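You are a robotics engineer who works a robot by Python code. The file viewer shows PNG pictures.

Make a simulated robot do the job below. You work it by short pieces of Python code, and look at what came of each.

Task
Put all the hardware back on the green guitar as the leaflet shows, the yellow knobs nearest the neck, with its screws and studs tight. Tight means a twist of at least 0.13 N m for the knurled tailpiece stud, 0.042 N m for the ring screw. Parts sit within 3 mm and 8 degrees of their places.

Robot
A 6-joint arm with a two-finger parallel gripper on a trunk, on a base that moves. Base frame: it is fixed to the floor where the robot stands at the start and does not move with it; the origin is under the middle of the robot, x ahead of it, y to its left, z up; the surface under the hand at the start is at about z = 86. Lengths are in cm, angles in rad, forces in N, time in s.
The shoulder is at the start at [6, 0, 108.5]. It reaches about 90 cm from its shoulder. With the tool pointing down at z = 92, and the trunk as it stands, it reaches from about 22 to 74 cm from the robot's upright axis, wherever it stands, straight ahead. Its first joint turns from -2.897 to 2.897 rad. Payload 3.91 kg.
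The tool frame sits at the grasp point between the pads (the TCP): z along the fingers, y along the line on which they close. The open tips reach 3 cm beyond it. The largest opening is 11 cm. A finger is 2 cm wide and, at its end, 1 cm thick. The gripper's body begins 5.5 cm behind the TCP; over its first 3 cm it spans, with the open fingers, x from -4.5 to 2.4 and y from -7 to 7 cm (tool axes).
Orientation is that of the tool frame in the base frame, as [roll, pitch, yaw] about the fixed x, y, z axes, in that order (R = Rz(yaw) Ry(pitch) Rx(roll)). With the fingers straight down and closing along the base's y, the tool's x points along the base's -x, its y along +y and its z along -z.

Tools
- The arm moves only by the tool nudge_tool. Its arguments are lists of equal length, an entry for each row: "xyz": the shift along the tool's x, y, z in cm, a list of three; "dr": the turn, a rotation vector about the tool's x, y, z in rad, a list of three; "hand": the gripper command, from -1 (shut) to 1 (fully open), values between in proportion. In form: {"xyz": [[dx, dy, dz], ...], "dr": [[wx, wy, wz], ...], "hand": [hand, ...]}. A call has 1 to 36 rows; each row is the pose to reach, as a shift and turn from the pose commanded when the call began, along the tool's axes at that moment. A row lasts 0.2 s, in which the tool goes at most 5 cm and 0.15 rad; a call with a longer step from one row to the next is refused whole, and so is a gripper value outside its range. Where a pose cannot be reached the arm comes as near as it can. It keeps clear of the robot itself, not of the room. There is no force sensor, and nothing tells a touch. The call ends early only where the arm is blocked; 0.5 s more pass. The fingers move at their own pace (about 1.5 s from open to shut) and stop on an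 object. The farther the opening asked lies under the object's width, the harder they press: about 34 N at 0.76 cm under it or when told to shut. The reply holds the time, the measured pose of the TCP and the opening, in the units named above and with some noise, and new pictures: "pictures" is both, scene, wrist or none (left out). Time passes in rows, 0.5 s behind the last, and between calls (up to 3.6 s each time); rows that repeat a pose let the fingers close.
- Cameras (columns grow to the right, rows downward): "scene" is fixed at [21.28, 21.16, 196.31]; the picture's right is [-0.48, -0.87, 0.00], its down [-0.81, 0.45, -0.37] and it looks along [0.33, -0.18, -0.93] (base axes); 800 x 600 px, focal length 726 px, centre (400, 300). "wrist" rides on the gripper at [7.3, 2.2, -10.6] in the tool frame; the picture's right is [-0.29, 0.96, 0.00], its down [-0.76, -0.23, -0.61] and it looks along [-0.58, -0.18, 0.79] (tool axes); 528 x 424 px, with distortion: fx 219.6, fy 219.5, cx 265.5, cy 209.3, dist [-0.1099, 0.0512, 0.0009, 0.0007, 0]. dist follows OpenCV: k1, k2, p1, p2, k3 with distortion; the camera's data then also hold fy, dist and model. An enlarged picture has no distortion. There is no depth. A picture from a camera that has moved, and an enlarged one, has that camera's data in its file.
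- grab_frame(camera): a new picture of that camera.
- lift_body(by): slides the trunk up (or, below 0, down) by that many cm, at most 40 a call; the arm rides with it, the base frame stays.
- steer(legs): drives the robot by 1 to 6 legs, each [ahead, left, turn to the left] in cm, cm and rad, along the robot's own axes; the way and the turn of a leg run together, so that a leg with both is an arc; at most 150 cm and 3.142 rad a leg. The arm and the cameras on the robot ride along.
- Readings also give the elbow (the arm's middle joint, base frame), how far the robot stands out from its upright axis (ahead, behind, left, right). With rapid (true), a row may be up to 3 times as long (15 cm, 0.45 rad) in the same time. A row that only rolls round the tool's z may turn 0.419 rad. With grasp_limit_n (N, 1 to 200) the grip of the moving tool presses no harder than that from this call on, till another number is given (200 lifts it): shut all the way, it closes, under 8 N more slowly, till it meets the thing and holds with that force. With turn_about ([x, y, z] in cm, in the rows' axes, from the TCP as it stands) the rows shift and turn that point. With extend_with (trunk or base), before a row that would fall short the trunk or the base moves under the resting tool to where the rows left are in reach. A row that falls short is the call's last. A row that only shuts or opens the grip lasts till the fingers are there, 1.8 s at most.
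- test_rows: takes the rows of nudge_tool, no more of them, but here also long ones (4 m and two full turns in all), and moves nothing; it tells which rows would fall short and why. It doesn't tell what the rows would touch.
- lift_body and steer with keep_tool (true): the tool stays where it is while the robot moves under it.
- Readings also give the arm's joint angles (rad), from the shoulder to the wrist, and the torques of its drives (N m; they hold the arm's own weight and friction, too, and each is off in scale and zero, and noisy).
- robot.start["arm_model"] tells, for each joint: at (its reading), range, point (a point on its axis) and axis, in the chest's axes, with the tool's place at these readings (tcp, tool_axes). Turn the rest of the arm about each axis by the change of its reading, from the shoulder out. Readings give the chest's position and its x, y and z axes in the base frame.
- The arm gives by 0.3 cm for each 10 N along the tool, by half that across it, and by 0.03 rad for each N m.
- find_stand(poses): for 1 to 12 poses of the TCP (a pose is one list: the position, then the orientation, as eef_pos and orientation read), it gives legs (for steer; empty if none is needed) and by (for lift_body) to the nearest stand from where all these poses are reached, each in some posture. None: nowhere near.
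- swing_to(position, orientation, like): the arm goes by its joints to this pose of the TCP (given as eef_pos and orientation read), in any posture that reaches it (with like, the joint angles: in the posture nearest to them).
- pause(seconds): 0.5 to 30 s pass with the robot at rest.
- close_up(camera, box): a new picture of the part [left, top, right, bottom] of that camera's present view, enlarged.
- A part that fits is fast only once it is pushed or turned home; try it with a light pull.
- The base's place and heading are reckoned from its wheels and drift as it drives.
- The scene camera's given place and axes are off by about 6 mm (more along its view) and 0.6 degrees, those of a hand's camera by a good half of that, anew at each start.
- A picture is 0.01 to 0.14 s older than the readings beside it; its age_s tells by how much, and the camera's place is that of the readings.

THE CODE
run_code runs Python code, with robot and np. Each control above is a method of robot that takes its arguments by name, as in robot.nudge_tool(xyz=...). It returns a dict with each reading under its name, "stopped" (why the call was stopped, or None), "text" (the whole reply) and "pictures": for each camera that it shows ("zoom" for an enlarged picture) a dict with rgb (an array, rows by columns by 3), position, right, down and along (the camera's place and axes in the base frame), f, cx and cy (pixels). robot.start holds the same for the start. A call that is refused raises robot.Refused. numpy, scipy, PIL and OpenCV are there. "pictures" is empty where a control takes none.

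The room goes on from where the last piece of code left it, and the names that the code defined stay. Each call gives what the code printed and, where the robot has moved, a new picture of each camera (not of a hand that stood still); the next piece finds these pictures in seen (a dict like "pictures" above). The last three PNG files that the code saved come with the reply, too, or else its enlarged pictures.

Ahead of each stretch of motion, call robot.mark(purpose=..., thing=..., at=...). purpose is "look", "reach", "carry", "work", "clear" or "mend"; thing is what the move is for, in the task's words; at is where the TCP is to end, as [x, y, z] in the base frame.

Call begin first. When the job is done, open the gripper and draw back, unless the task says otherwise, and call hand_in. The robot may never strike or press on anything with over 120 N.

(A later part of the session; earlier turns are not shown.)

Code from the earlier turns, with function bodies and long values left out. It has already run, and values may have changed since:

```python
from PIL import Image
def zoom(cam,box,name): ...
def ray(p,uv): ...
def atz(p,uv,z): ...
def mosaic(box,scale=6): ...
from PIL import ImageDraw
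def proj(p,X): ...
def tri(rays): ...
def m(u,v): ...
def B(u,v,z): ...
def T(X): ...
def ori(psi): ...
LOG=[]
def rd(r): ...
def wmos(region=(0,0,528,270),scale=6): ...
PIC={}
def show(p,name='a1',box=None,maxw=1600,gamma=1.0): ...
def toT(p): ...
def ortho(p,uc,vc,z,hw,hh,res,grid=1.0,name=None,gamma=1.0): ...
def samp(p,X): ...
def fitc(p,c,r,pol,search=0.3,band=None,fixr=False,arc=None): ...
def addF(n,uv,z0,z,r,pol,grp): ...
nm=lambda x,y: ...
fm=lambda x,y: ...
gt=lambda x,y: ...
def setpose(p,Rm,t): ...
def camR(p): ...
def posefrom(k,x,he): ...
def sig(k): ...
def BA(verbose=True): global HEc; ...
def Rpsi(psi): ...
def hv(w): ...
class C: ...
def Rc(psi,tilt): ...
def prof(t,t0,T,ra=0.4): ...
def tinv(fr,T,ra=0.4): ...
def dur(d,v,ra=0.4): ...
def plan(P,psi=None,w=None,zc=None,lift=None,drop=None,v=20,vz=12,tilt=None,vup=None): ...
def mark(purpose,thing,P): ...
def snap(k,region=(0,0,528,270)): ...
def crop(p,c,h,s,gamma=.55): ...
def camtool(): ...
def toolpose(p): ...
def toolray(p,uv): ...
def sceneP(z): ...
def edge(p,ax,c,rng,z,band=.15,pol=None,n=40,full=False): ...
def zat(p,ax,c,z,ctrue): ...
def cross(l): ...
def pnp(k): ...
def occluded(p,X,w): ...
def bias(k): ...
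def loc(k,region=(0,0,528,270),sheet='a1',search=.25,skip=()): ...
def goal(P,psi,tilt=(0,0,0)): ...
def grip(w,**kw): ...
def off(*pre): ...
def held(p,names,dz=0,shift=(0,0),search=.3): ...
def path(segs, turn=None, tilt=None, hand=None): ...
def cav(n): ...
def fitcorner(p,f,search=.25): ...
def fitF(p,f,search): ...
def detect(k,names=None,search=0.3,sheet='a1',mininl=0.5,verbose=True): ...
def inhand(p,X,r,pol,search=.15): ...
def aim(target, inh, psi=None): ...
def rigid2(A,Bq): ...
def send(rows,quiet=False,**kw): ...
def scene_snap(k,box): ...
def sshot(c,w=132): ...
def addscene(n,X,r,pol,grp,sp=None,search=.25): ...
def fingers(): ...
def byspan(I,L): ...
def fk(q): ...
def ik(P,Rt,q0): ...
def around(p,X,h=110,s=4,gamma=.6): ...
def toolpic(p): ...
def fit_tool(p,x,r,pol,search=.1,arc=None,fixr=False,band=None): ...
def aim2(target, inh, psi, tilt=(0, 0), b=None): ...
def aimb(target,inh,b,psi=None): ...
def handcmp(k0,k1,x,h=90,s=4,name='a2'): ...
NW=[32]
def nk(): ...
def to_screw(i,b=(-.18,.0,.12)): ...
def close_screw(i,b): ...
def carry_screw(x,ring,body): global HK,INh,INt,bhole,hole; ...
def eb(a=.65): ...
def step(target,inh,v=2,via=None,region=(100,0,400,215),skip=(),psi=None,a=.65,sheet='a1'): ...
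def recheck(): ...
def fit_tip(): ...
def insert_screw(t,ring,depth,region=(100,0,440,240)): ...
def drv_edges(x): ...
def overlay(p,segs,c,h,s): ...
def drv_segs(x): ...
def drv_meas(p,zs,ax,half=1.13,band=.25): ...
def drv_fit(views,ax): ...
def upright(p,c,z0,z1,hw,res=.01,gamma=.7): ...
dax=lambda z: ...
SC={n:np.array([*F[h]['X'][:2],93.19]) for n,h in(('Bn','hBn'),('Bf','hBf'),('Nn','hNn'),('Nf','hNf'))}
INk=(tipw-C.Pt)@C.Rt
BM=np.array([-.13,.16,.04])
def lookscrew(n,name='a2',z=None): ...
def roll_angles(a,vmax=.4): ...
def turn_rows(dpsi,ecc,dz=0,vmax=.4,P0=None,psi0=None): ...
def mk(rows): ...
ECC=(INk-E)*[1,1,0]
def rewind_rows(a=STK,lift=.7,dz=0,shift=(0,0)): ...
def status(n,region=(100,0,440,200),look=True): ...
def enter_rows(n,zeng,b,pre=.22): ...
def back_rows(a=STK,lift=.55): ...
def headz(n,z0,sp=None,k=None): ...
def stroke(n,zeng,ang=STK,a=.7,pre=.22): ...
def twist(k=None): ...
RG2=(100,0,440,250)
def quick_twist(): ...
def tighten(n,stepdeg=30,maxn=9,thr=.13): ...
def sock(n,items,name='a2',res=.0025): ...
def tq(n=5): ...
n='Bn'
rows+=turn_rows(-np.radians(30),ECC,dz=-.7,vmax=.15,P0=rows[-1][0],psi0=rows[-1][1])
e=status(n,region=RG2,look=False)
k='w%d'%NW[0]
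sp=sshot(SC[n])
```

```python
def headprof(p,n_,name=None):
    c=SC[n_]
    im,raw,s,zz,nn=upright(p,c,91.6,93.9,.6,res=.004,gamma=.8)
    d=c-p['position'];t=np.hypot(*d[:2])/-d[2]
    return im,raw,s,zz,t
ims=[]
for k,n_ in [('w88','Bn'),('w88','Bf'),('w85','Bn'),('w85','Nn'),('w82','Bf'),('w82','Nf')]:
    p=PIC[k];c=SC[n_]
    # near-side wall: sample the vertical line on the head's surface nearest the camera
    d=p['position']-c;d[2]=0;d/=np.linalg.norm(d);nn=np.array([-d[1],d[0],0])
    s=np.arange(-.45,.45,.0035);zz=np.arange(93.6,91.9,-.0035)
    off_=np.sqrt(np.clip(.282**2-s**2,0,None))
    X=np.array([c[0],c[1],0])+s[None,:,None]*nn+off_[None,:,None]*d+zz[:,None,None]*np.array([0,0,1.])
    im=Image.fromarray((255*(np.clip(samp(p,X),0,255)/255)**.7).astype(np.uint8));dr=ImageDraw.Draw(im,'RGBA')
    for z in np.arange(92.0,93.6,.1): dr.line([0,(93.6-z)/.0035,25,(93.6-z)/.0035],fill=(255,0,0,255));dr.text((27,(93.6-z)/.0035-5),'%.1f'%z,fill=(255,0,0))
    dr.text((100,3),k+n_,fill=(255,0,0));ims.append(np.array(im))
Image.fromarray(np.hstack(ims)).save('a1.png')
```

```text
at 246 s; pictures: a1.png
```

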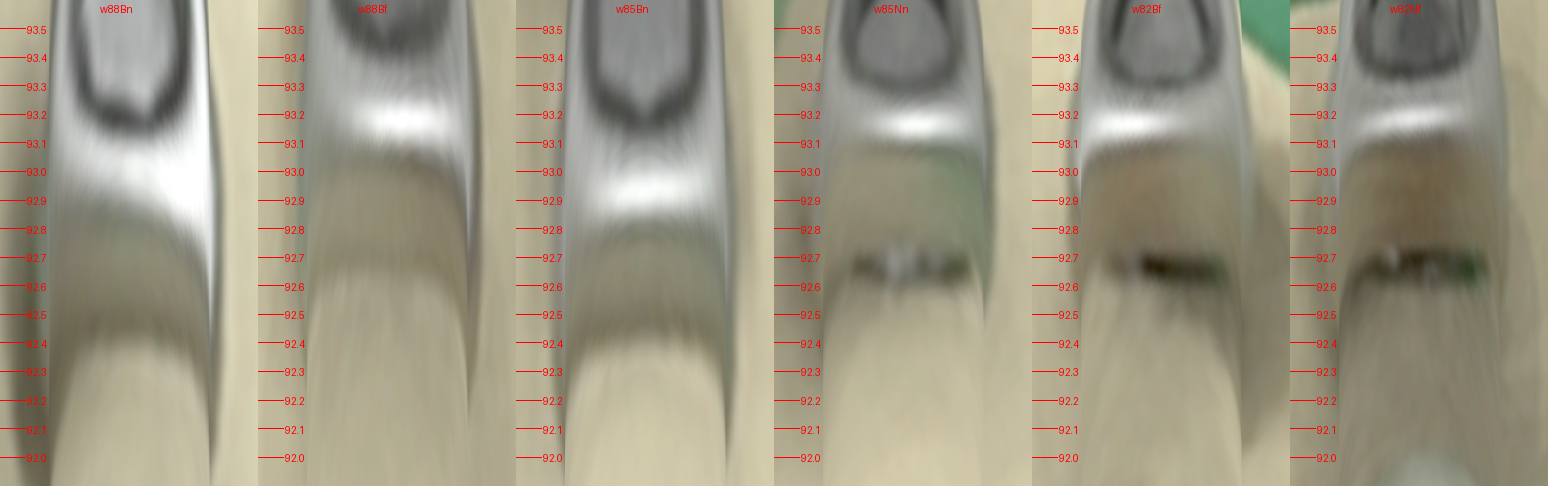

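```python
AZ=dict(Bn=.536,Bf=.443,Nn=.349,Nf=.283)
def goto_screw(n_,h=.9,b=BM):
    psi1=AZ[n_]+2.9;c=SC[n_]
    tip0=C.P+Rc(C.psi,C.tilt)@ECC
    P1=np.array([c[0],c[1],c[2]+h])-Rc(psi1,[0,0,0])@INk-np.array(b)
    tip1=P1+Rc(psi1,C.tilt)@ECC
    A=roll_angles(psi1-C.psi,.41);N=len(A);rows=[]
    for i,a in enumerate(A):
        s=prof((i+1)/N,0,1,.35);ax=tip0+s*(tip1-tip0)
        ax[2]=tip0[2]+(tip1[2]-tip0[2])*prof((i+1)/N,.6,.4,.2) if tip1[2]<tip0[2] else ax[2]
        rows.append((ax-Rc(C.psi+a,C.tilt)@ECC,C.psi+a,C.tilt.copy(),C.w))
    return rows
rows=goto_screw('Bf')
for r_ in rows: print(r_[0].round(2),round(r_[1],2))
print(robot.test_rows(**mk(rows))['text'][:600])
```

```text
[ 50.86  36.58 105.08] -1.82
[ 51.15  36.58 105.08] -1.52
[ 51.63  36.6  105.08] -1.11
[ 52.26  36.64 105.08] -0.71
[ 53.03  36.69 105.08] -0.3
[ 53.91  36.75 105.08] 0.1
[ 54.77  36.81 105.08] 0.51
[ 55.61  36.85 105.08] 0.91
[ 56.44  36.87 105.08] 1.32
[ 57.26  36.88 105.07] 1.72
[ 57.96  36.86 105.02] 2.13
[ 58.51  36.82 104.94] 2.53
[ 58.91  36.76 104.86] 2.94
[ 59.16  36.72 104.81] 3.24
[ 59.24  36.71 104.8 ] 3.34
every row is in reach
at 246 s; pictures: scene, wrist
```

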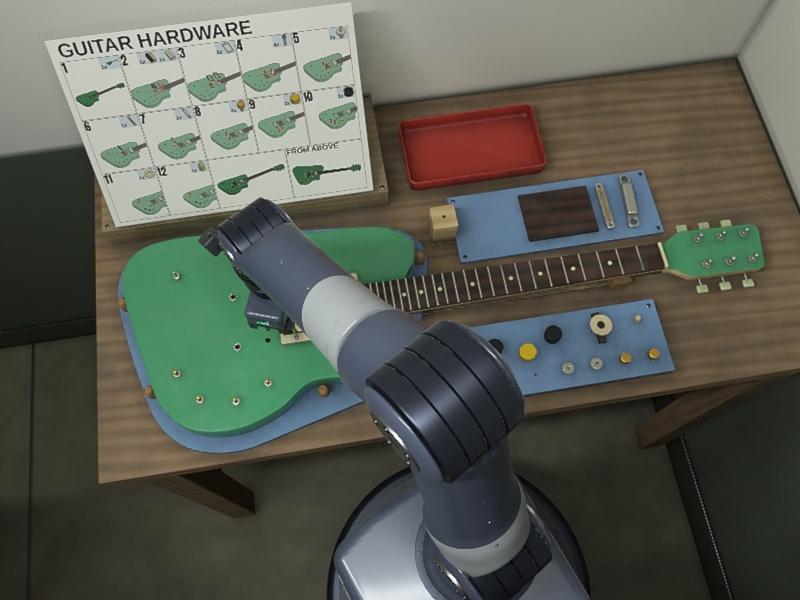

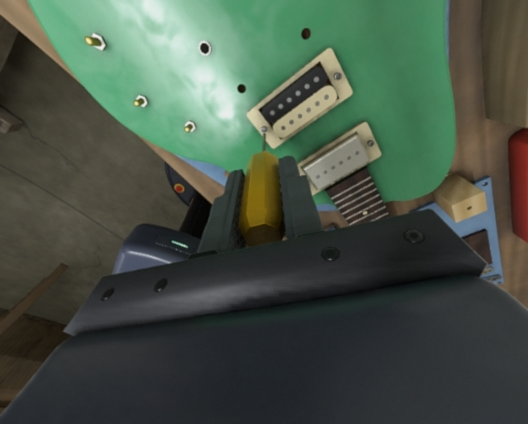

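```python
n='Bf'
mark('reach','ring screw (bridge pickup, far side)',rows[-1][0])
try:
    r=send(rows)
    e=status(n,region=RG2,look=True)
except robot.Refused as ex: print('refused',ex)
```

```text
refused row 2 steps farther than a row can; nothing moved
at 246 s; pictures: scene, wrist
```

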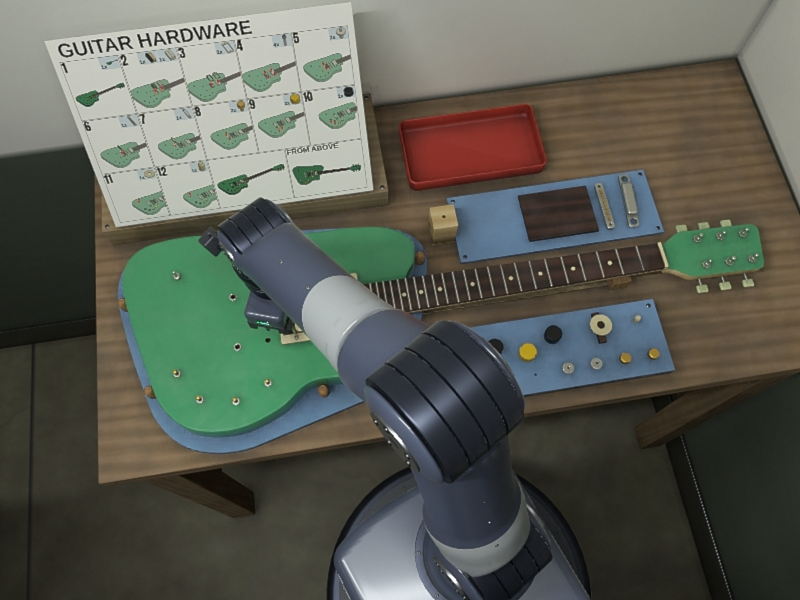

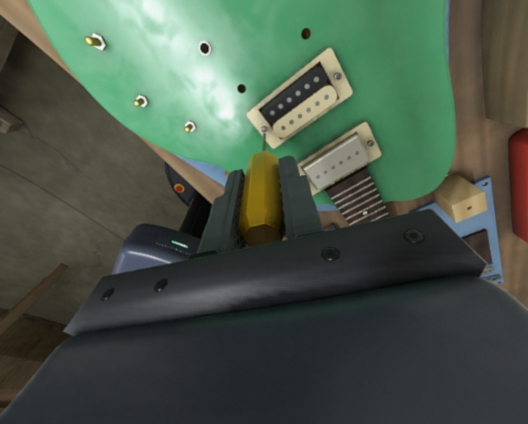

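```python
r=send(rows,rapid=True)
e=status(n,region=RG2,look=True)
```

```text
t 249.5 rows 15 eef [ 59.31  36.64 104.92] eef-cmd [ 0.06 -0.07  0.12] w 2.32 q7 -2.896 tq [-0.18, -16.45, -0.32, -7.14, -0.03, 0.01, 0.03] stopped None
drop ['nmsL']
w89 12 marks, med 0.005 dx [ 0.014 -0.032 -0.073] [ 0.0003 -0.0009 -0.001 ]
w89 TCP [ 59.301  36.866 104.896] psi 3.3399 tilt [ 0.0014 -0.0002] | bias [0.058 0.158 0.099] [-0.0007 -0.0006 -0.0031]
   tip [0.19  0.013 0.959]
at 249 s; pictures: scene, wrist, a2.png
```

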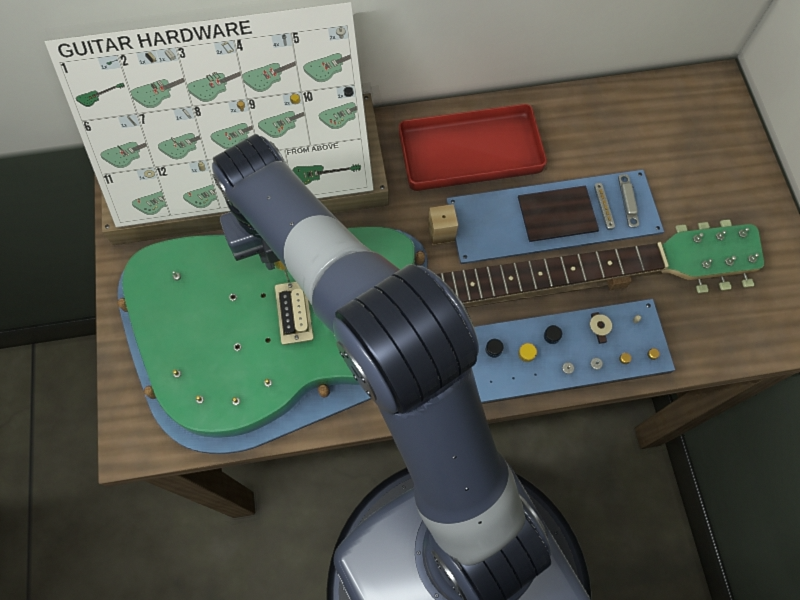

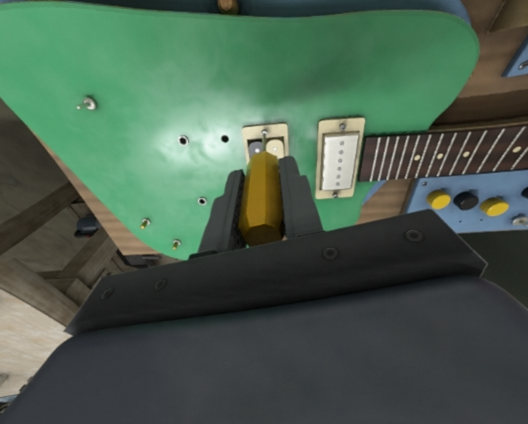

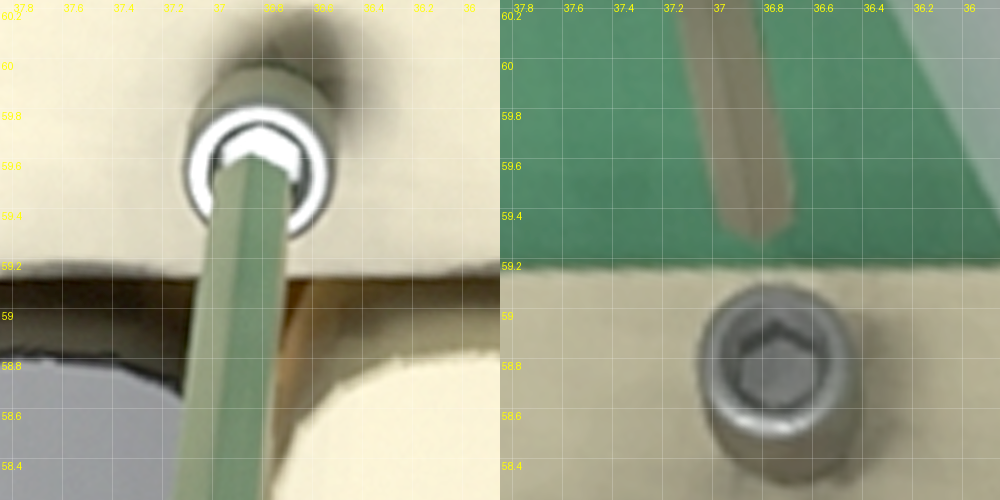

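```python
def enter(n_,zeng,a=.7,pre=.22):
    r=send(enter_rows(n_,zeng,eb(a),pre),quiet=True)
    e=status(n_,region=RG2,look=False)
    ok=np.hypot(*e[:2])<.09 and e[2]<zeng+.15
    print('   in' if ok else '   NOT in');return ok,e
def turn(n_,e,q7end=2.9,push=0.,parts=1,ang=None):
    ang=ang or q7end-LOG[-1]['joint angles'][6]
    P0=C.P.copy();rows=[]
    dz=-.07*ang/(2*np.pi)
    rows=turn_rows(-ang,ECC,dz=dz,vmax=.41,P0=P0)
    if push:
        rows=[(P+[0,0,-push*min(1,(i+1)/4)],ps,tl,w) for i,(P,ps,tl,w) in enumerate(rows)]
    try: r=send(rows)
    except robot.Refused as ex:
        print('refused',ex);r=send(rows,rapid=True)
    return status(n_,look=False)
def rewind(n_,lift=1.25):
    a=LOG[-1]['joint angles'][6]+2.9
    rows=[(C.P+[0,0,lift*f],C.psi,C.tilt.copy(),C.w) for f in(.3,.75,1.)]
    rows+=turn_rows(a,ECC,P0=rows[-1][0],vmax=.41)
    r=send(rows,quiet=True);e=status(n_,region=RG2,look=False);print('   head',headz(n_,ZH[n_]));return e
ZH=dict(Bf=93.19,Nn=93.19,Nf=93.19)
mark('work','ring screw (bridge pickup, far side)',C.P+[0,0,-1.2])
ok,e=enter(n,-.1)
lookscrew(n)
if ok: e=turn(n,e);ZH[n]-=.06
```

```text
w90 13 marks, med 0.009 dx [-0.129  0.024 -0.118] [-0.002  -0.0002 -0.0017]
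w90 TCP [ 59.124  36.894 103.92 ] psi 3.3382 tilt [-0.0007  0.0038] | bias [0.014 0.199 0.384] [-0.0027  0.0035 -0.0048]
   tip [-0.031  0.018 -0.018]
   in
t 255.1 rows 17 eef [ 59.04  36.63 103.79] eef-cmd [-0.1  -0.01  0.32] w 2.32 q7 2.89 tq [-0.28, -14.19, -0.45, -4.62, -0.05, -0.07, 0.01] stopped None
w91 11 marks, med 0.007 dx [-0.094 -0.133 -0.062] [-0.0012  0.0002  0.0014]
w91 TCP [ 59.079  36.786 103.858] psi -2.4451 tilt [ 0.0026 -0.0003] | bias [-0.064  0.15   0.387] [ 0.0005 -0.0007  0.0059]
   tip [-0.038  0.005 -0.079]
at 255 s; pictures: scene, wrist, a2.png
```

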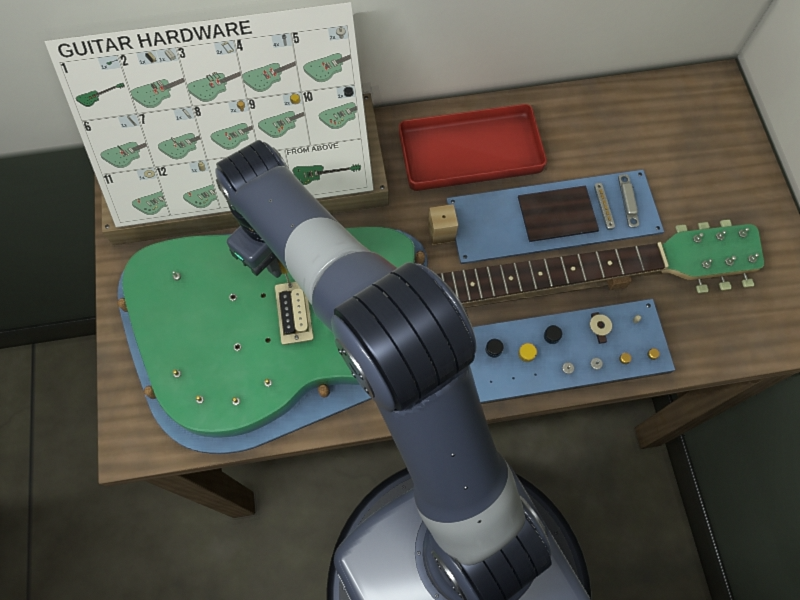

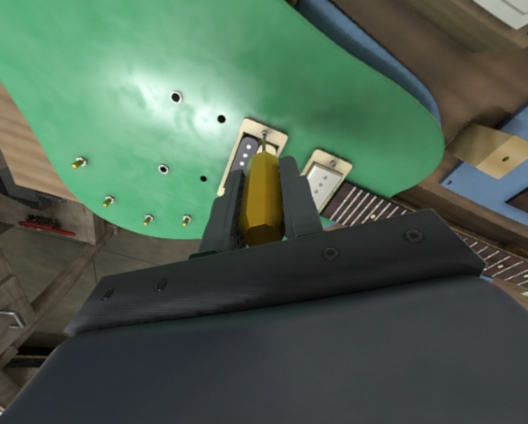

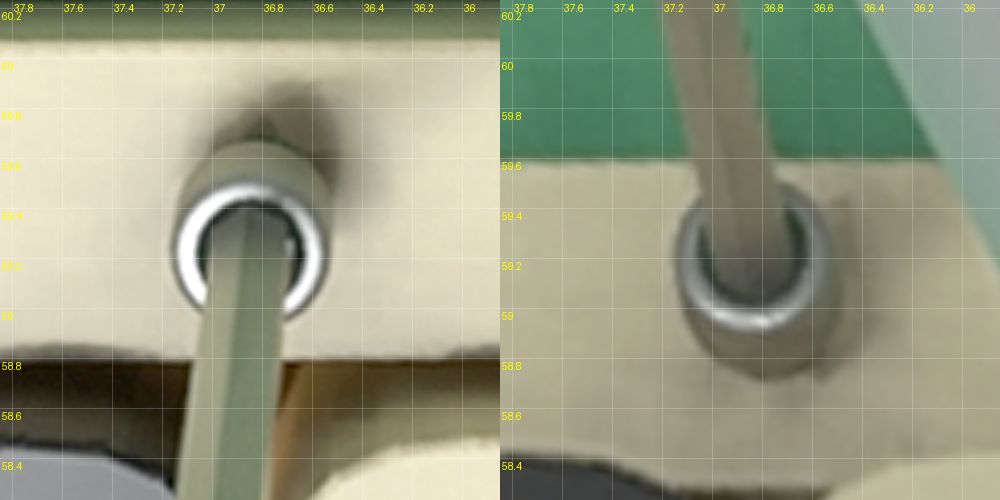

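```python
ZE=dict(Bf=-.16,Nn=-.1,Nf=-.1)
def cycle(n_,push=0.,q7end=2.9):
    rewind(n_)
    ok,e=enter(n_,ZE[n_])
    if not ok: return False
    e=turn(n_,e,push=push,q7end=q7end);ZH[n_]-=.06;ZE[n_]=max(ZE[n_]-.06,-.41);return True
for i in range(2):
    if not cycle(n): break
lookscrew(n,z=ZH[n])
```

```text
w92 14 marks, med 0.008 dx [-0.    -0.099  0.049] [ 0.0003 -0.0012 -0.0037]
w92 TCP [ 59.075  36.927 104.827] psi 3.3335 tilt [-0.0008 -0.0003] | bias [-0.035  0.231  0.106] [-0.0028 -0.0006 -0.0055]
   tip [-0.036  0.05   0.89 ]
   head [(93.187, np.float64(0.283), 1.0)]
w93 14 marks, med 0.008 dx [-0.04  -0.079  0.028] [-0.0002 -0.0004 -0.0019]
w93 TCP [ 59.105  36.882 103.735] psi 3.3408 tilt [-0.0001  0.0023] | bias [-0.07   0.215  0.264] [-0.0021  0.0019  0.0018]
   tip [-0.034  0.013 -0.203]
   in
t 265.2 rows 17 eef [ 58.99  36.62 103.69] eef-cmd [-0.21  0.01  0.28] w 2.32 q7 2.901 tq [-0.22, -15.44, -0.29, -5.89, -0.15, -0.57, 0.03] stopped None
w94 11 marks, med 0.005 dx [-0.107  0.012 -0.04 ] [0.0004 0.0006 0.0022]
w94 TCP [ 59.132  36.842 103.678] psi -2.4502 tilt [-0.0025  0.0045] | bias [-0.075  0.234  0.272] [-0.0045  0.0041  0.0048]
   tip [-0.036  0.007 -0.259]
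drop ['nmsL']
w95 12 marks, med 0.007 dx [0.034 0.107 0.03 ] [ 0.0011 -0.0006 -0.0021]
w95 TCP [ 59.173  36.81  104.731] psi 3.3439 tilt [0.0055 0.0035] | bias [-0.002  0.143  0.074] [ 0.0034  0.0031 -0.0021]
   tip [0.021 0.001 0.793]
   head [(93.112, np.float64(0.282), 1.0)]
w96 14 marks, med 0.009 dx [-0.012 -0.016  0.044] [-0.     -0.001  -0.0016]
w96 TCP [ 59.144  36.834 103.791] psi 3.3411 tilt [0.0051 0.0057] | bias [-0.048  0.174  0.357] [ 0.003   0.0053 -0.0049]
   tip [-0.031  0.021 -0.146]
   in
t 275.2 rows 17 eef [ 59.23  36.57 103.67] eef-cmd [ 0.   -0.04  0.3 ] w 2.32 q7 2.896 tq [0.55, -13.47, -0.42, -5.53, -0.34, -0.35, 0.06] stopped None
w97 11 marks, med 0.007 dx [0.049 0.021 0.006] [-0.0005 -0.001   0.0009]
w97 TCP [ 59.135  36.766 103.719] psi -2.4525 tilt [0.0048 0.0052] | bias [-0.09   0.164  0.35 ] [0.0027 0.0048 0.0025]
   tip [-0.041  0.008 -0.219]
at 275 s; pictures: scene, wrist, a2.png
```

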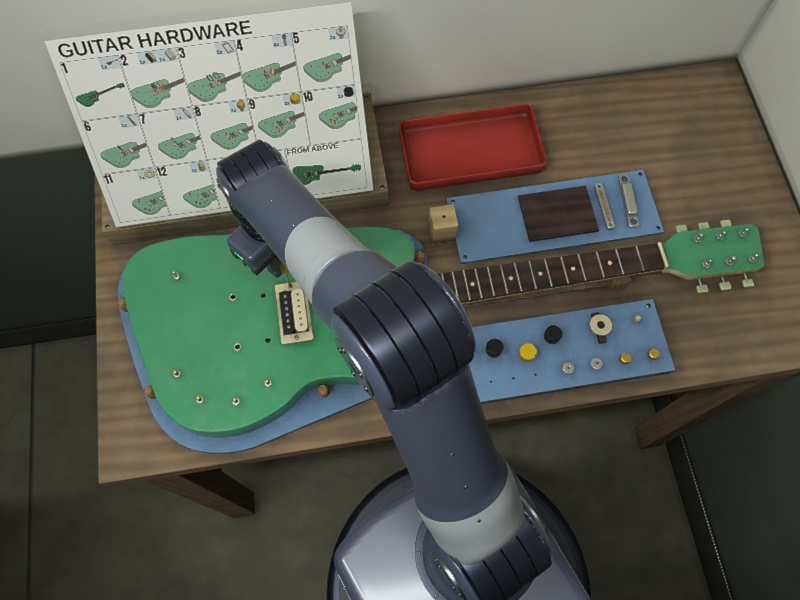

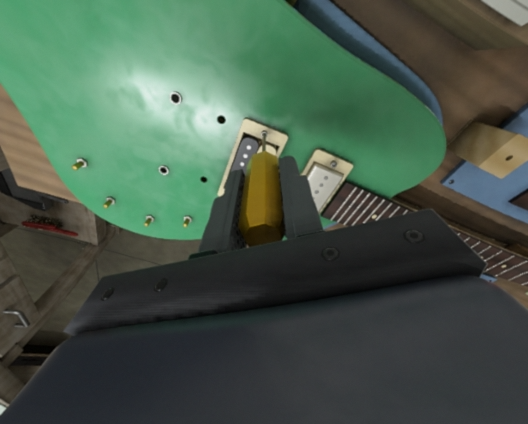

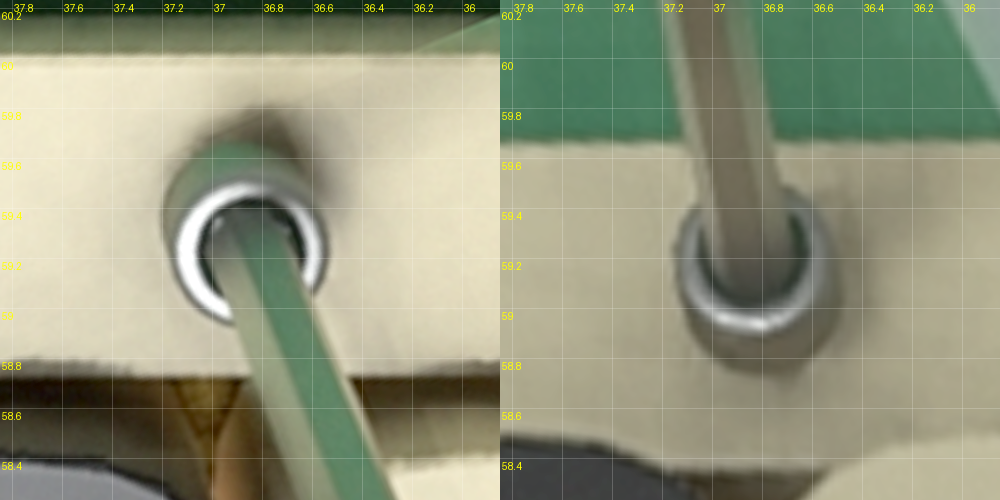

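```python
ZE['Bf']=-.32
ok=cycle(n,push=.15)
if ok:
    ZE['Bf']=-.39
    ok=cycle(n,push=.65,q7end=1.86)
if ok:
    for i in range(2): r=send(turn_rows(-.52,ECC,vmax=.25))
    e=status(n,region=RG2,look=False);print(twist())
```

```text
w98 14 marks, med 0.011 dx [-0.129 -0.088  0.024] [-0.0002 -0.0002 -0.0044]
w98 TCP [ 59.132  36.873 104.712] psi 3.3343 tilt [-0.     -0.0016] | bias [-0.059  0.212  0.093] [-0.0021 -0.002  -0.0067]
   tip [0.036 0.003 0.775]
   head [(93.067, np.float64(0.283), 1.0)]
w99 14 marks, med 0.006 dx [-0.112 -0.033 -0.002] [-0.     -0.0003 -0.0011]
w99 TCP [ 59.111  36.858 103.609] psi 3.3360 tilt [0.0021 0.0026] | bias [-0.066  0.184  0.289] [ 0.0001  0.0022 -0.005 ]
   tip [-0.03   0.012 -0.329]
   in
t 285.5 rows 17 eef [ 59.08  36.59 103.47] eef-cmd [-0.13 -0.03  0.36] w 2.32 q7 2.89 tq [0.17, -13.47, -0.5, -4.5, -0.41, -0.48, 0.05] stopped None
w100 11 marks, med 0.006 dx [ 0.003 -0.004 -0.078] [ 0.0007 -0.0004  0.0039]
w100 TCP [ 59.127  36.733 103.55 ] psi -2.4462 tilt [0.0069 0.0039] | bias [-0.084  0.119  0.444] [0.0048 0.0035 0.0048]
   tip [-0.036 -0.002 -0.387]
w101 14 marks, med 0.008 dx [-0.12  -0.072 -0.03 ] [-0.0008 -0.0001 -0.0042]
w101 TCP [ 59.195  36.879 104.383] psi 3.3338 tilt [-0.0025  0.002 ] | bias [0.018 0.205 0.027] [-0.0045  0.0017 -0.0052]
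   tip [ 0.059 -0.017  0.446]
   head [(93.006, np.float64(0.283), 1.0)]
w102 14 marks, med 0.007 dx [-0.021  0.001  0.004] [ 0.0003 -0.0007 -0.0019]
w102 TCP [ 59.085  36.911 103.665] psi 3.3334 tilt [-0.002   0.0003] | bias [-0.077  0.207  0.369] [-0.004  -0.0001 -0.0056]
   tip [-0.032  0.021 -0.272]
   in
t 294.5 rows 14 eef [ 59.32  36.67 103.61] eef-cmd [-0.01  0.07  1.02] w 2.32 q7 1.847 tq [-0.1, -7.72, -0.45, -2.31, 0.15, -0.65, 0.11] stopped None
w103 16 marks, med 0.003 dx [-0.099 -0.041  0.031] [-0.0002  0.0007  0.0042]
w103 TCP [ 59.202  36.776 103.496] psi -1.3929 tilt [-0.0085  0.0016] | bias [-0.127  0.173  0.903] [-0.0105  0.0012  0.0131]
   tip [-0.03  -0.046 -0.442]
t 295.5 rows 4 eef [ 59.15  36.59 103.47] eef-cmd [-0.1  -0.01  0.88] w 2.32 q7 2.363 tq [-0.06, -7.6, -0.34, -2.08, -0.01, -0.51, 0.12] stopped None
t 296.8 rows 4 eef [ 58.98  36.64 103.44] eef-cmd [-0.22 -0.01  0.85] w 2.32 q7 2.885 tq [0.92, -7.54, -0.45, -2.07, 0.13, -0.56, 0.17] stopped None
w104 11 marks, med 0.009 dx [ 0.042 -0.098 -0.036] [-0.0002 -0.0011  0.    ]
w104 TCP [ 59.091  36.821 103.496] psi -2.4388 tilt [-0.0011  0.0013] | bias [-0.105  0.177  0.903] [-0.0031  0.001   0.0072]
   tip [-0.044  0.001 -0.441]
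[-0.896  0.896 -0.749  0.01   0.181  0.029]
at 297 s; pictures: scene, wrist, 2588_zoom.png, 2589_zoom.png, 2590_zoom.png
```

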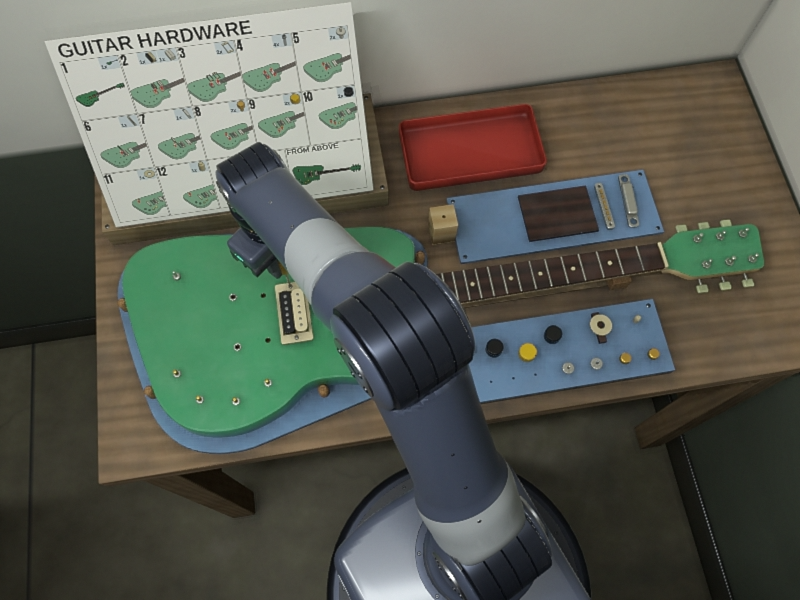

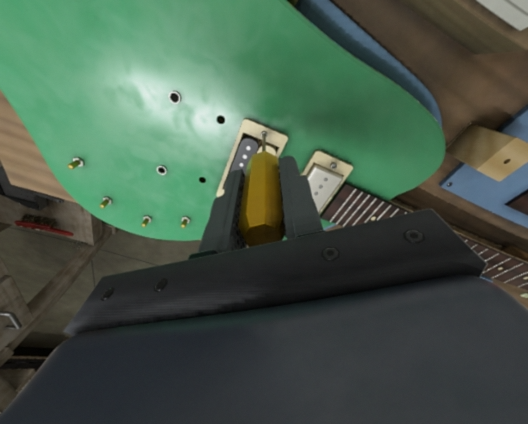

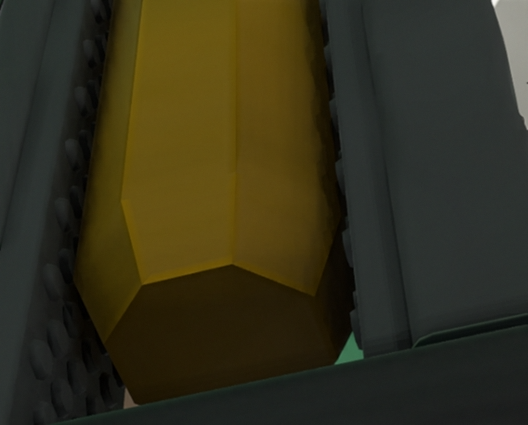

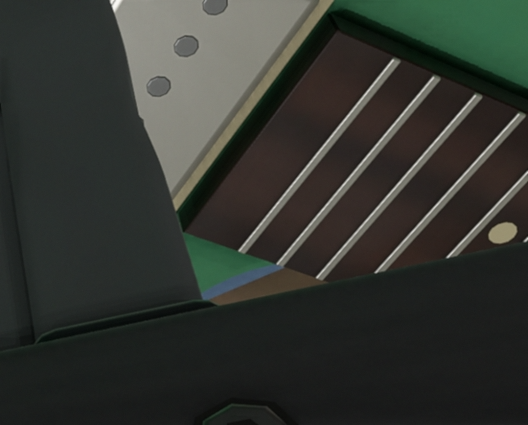

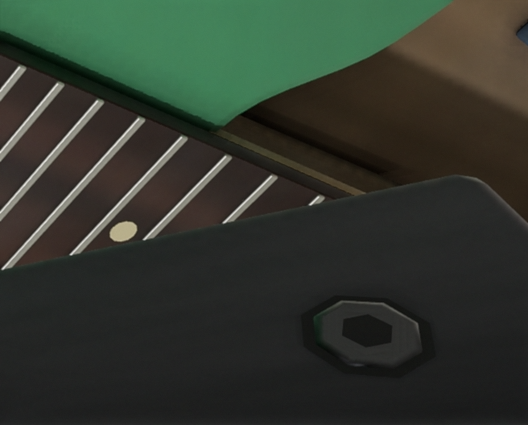

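```python
def lift_goto(n_,lift=2.3):
    rows=[(C.P+[0,0,lift*f],C.psi,C.tilt.copy(),C.w) for f in(.15,.45,.8,1.)]
    sv=C.P.copy();C.P=rows[-1][0].copy();rows+=goto_screw(n_,b=(-.03,.18,.08));C.P=sv;return rows
n='Nn';rows=lift_goto(n)
mark('reach','ring screw (neck pickup, near side)',rows[-1][0])
r=send(rows,rapid=True)
e=status(n,region=RG2,look=True)
k='w%d'%NW[0]
for m in('Bn','Bf'):
    try: print(m,headz(m,92.88,sshot(SC[m])))
    except Exception as ex: print(m,ex)
sock('Bf',[(PIC[k],92.77,k),(sshot(SC['Bf']),92.85,'scene')],name='a3')
```

```text
t 301.3 rows 20 eef [ 50.78  28.6  105.02] eef-cmd [ 0.1  -0.1   0.26] w 2.32 q7 -2.901 tq [-0.27, -11.02, -0.4, -6.23, -0.12, 0.06, 0.07] stopped None
w105 29 marks, med 0.013 dx [-0.053  0.06  -0.077] [ 0.0031 -0.0025 -0.0021]
w105 TCP [ 50.657  28.835 104.896] psi 3.2452 tilt [0.0059 0.0005] | bias [-0.023  0.135  0.139] [ 0.0038  0.0001 -0.0038]
   tip [0.002 0.018 0.959]
Bn [(92.888, np.float64(0.285), 1.0), (92.839, np.float64(0.285), 1.0), array([50.736, 36.824, 92.886])]
Bf [(92.911, np.float64(0.283), 1.0), (92.825, np.float64(0.286), 0.94), array([59.204, 36.847, 92.913])]
at 301 s; pictures: scene, wrist, a2.png, a3.png
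```

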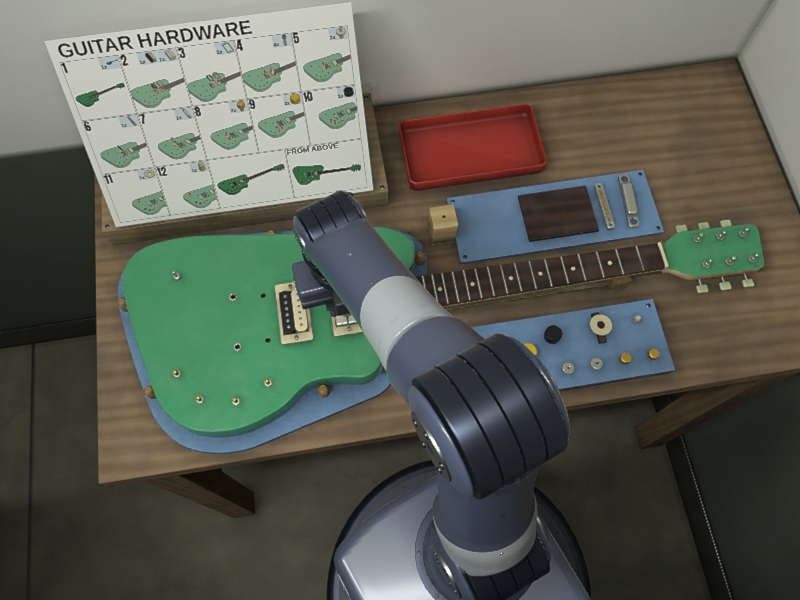

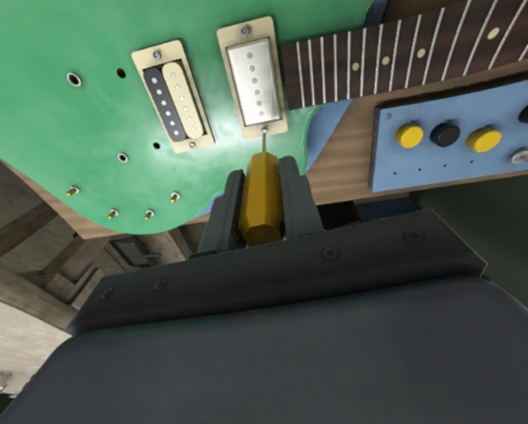

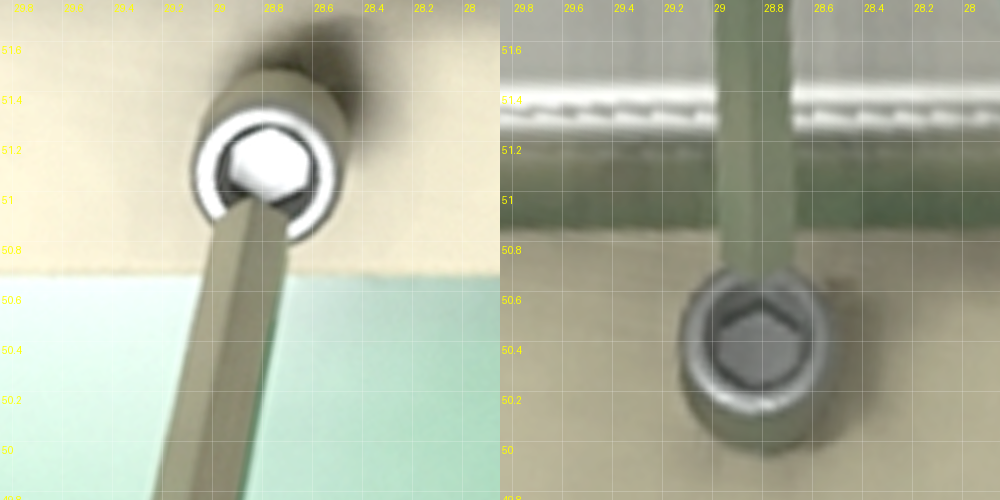

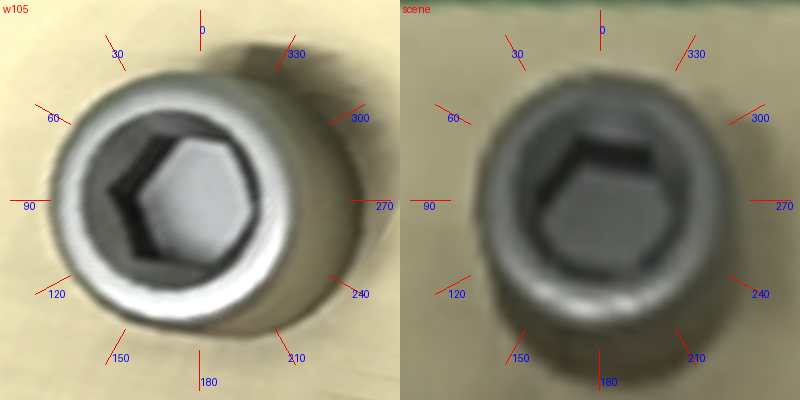

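```python
mark('work','ring screw (neck pickup, near side)',C.P+[0,0,-1.2])
ok,e=enter(n,-.12)
if ok:
    e=turn(n,e,push=.65,q7end=1.34)
    for i in range(3): r=send(turn_rows(-.52,ECC,vmax=.25))
    e=status(n,region=RG2,look=False);print(twist());ZH[n]-=.06;ZE[n]=-.2
```

```text
w106 27 marks, med 0.013 dx [-0.048 -0.044 -0.004] [-0.0003 -0.0012  0.    ]
w106 TCP [ 50.637  28.867 103.88 ] psi 3.2452 tilt [0.0036 0.0025] | bias [-0.072  0.192  0.392] [ 0.0015  0.0021 -0.0038]
   tip [-0.039  0.025 -0.057]
   in
t 306.0 rows 13 eef [ 50.83  28.55 103.78] eef-cmd [-0.11 -0.03  0.99] w 2.32 q7 1.335 tq [-0.36, -3.27, -0.46, -1.61, -0.1, -0.53, 0.07] stopped None
w107 20 marks, med 0.002 dx [ 0.047 -0.074 -0.016] [-0.0007 -0.0007 -0.0008]
w107 TCP [ 50.769  28.667 103.738] psi -0.9923 tilt [ 0.0024 -0.0008] | bias [-0.163  0.081  0.947] [ 0.0003 -0.0012 -0.0003]
   tip [-0.02  -0.04  -0.199]
t 307.1 rows 4 eef [ 50.88  28.54 103.76] eef-cmd [ 0.02 -0.02  0.97] w 2.32 q7 1.852 tq [-0.31, -4.18, -0.37, -1.02, 0.16, -0.56, -0.02] stopped None
t 308.2 rows 4 eef [ 50.75  28.41 103.73] eef-cmd [-0.04 -0.16  0.94] w 2.32 q7 2.361 tq [0.49, -3.21, -0.41, -1.81, -0.18, -0.48, 0.09] stopped None
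t 309.3 rows 4 eef [ 50.71  28.64 103.67] eef-cmd [-0.03  0.03  0.88] w 2.32 q7 2.896 tq [0.57, -4.1, -0.45, -2.25, -0.01, -0.42, 0.04] stopped None
drop ['nmsL', 'Y1', 'dot0', 'dot1', 'dot2']
drop ['fbf', 'fbn', 'nq3', 'nq4', 'nq5']
drop ['hPn']
w108 11 marks, med 0.033 dx [-0.165  0.101  0.012] [0.0009 0.0005 0.0047]
w108 TCP [ 50.547  28.856 103.812] psi -2.5468 tilt [0.0015 0.006 ] | bias [-0.19   0.242  1.021] [-0.0006  0.0056  0.0052]
   tip [-0.168  0.05  -0.126]
[-0.895  0.893 -0.764  0.008  0.01   0.031]
at 309 s; pictures: scene, wrist, 2679_zoom.png, 2680_zoom.png, 2681_zoom.png
```

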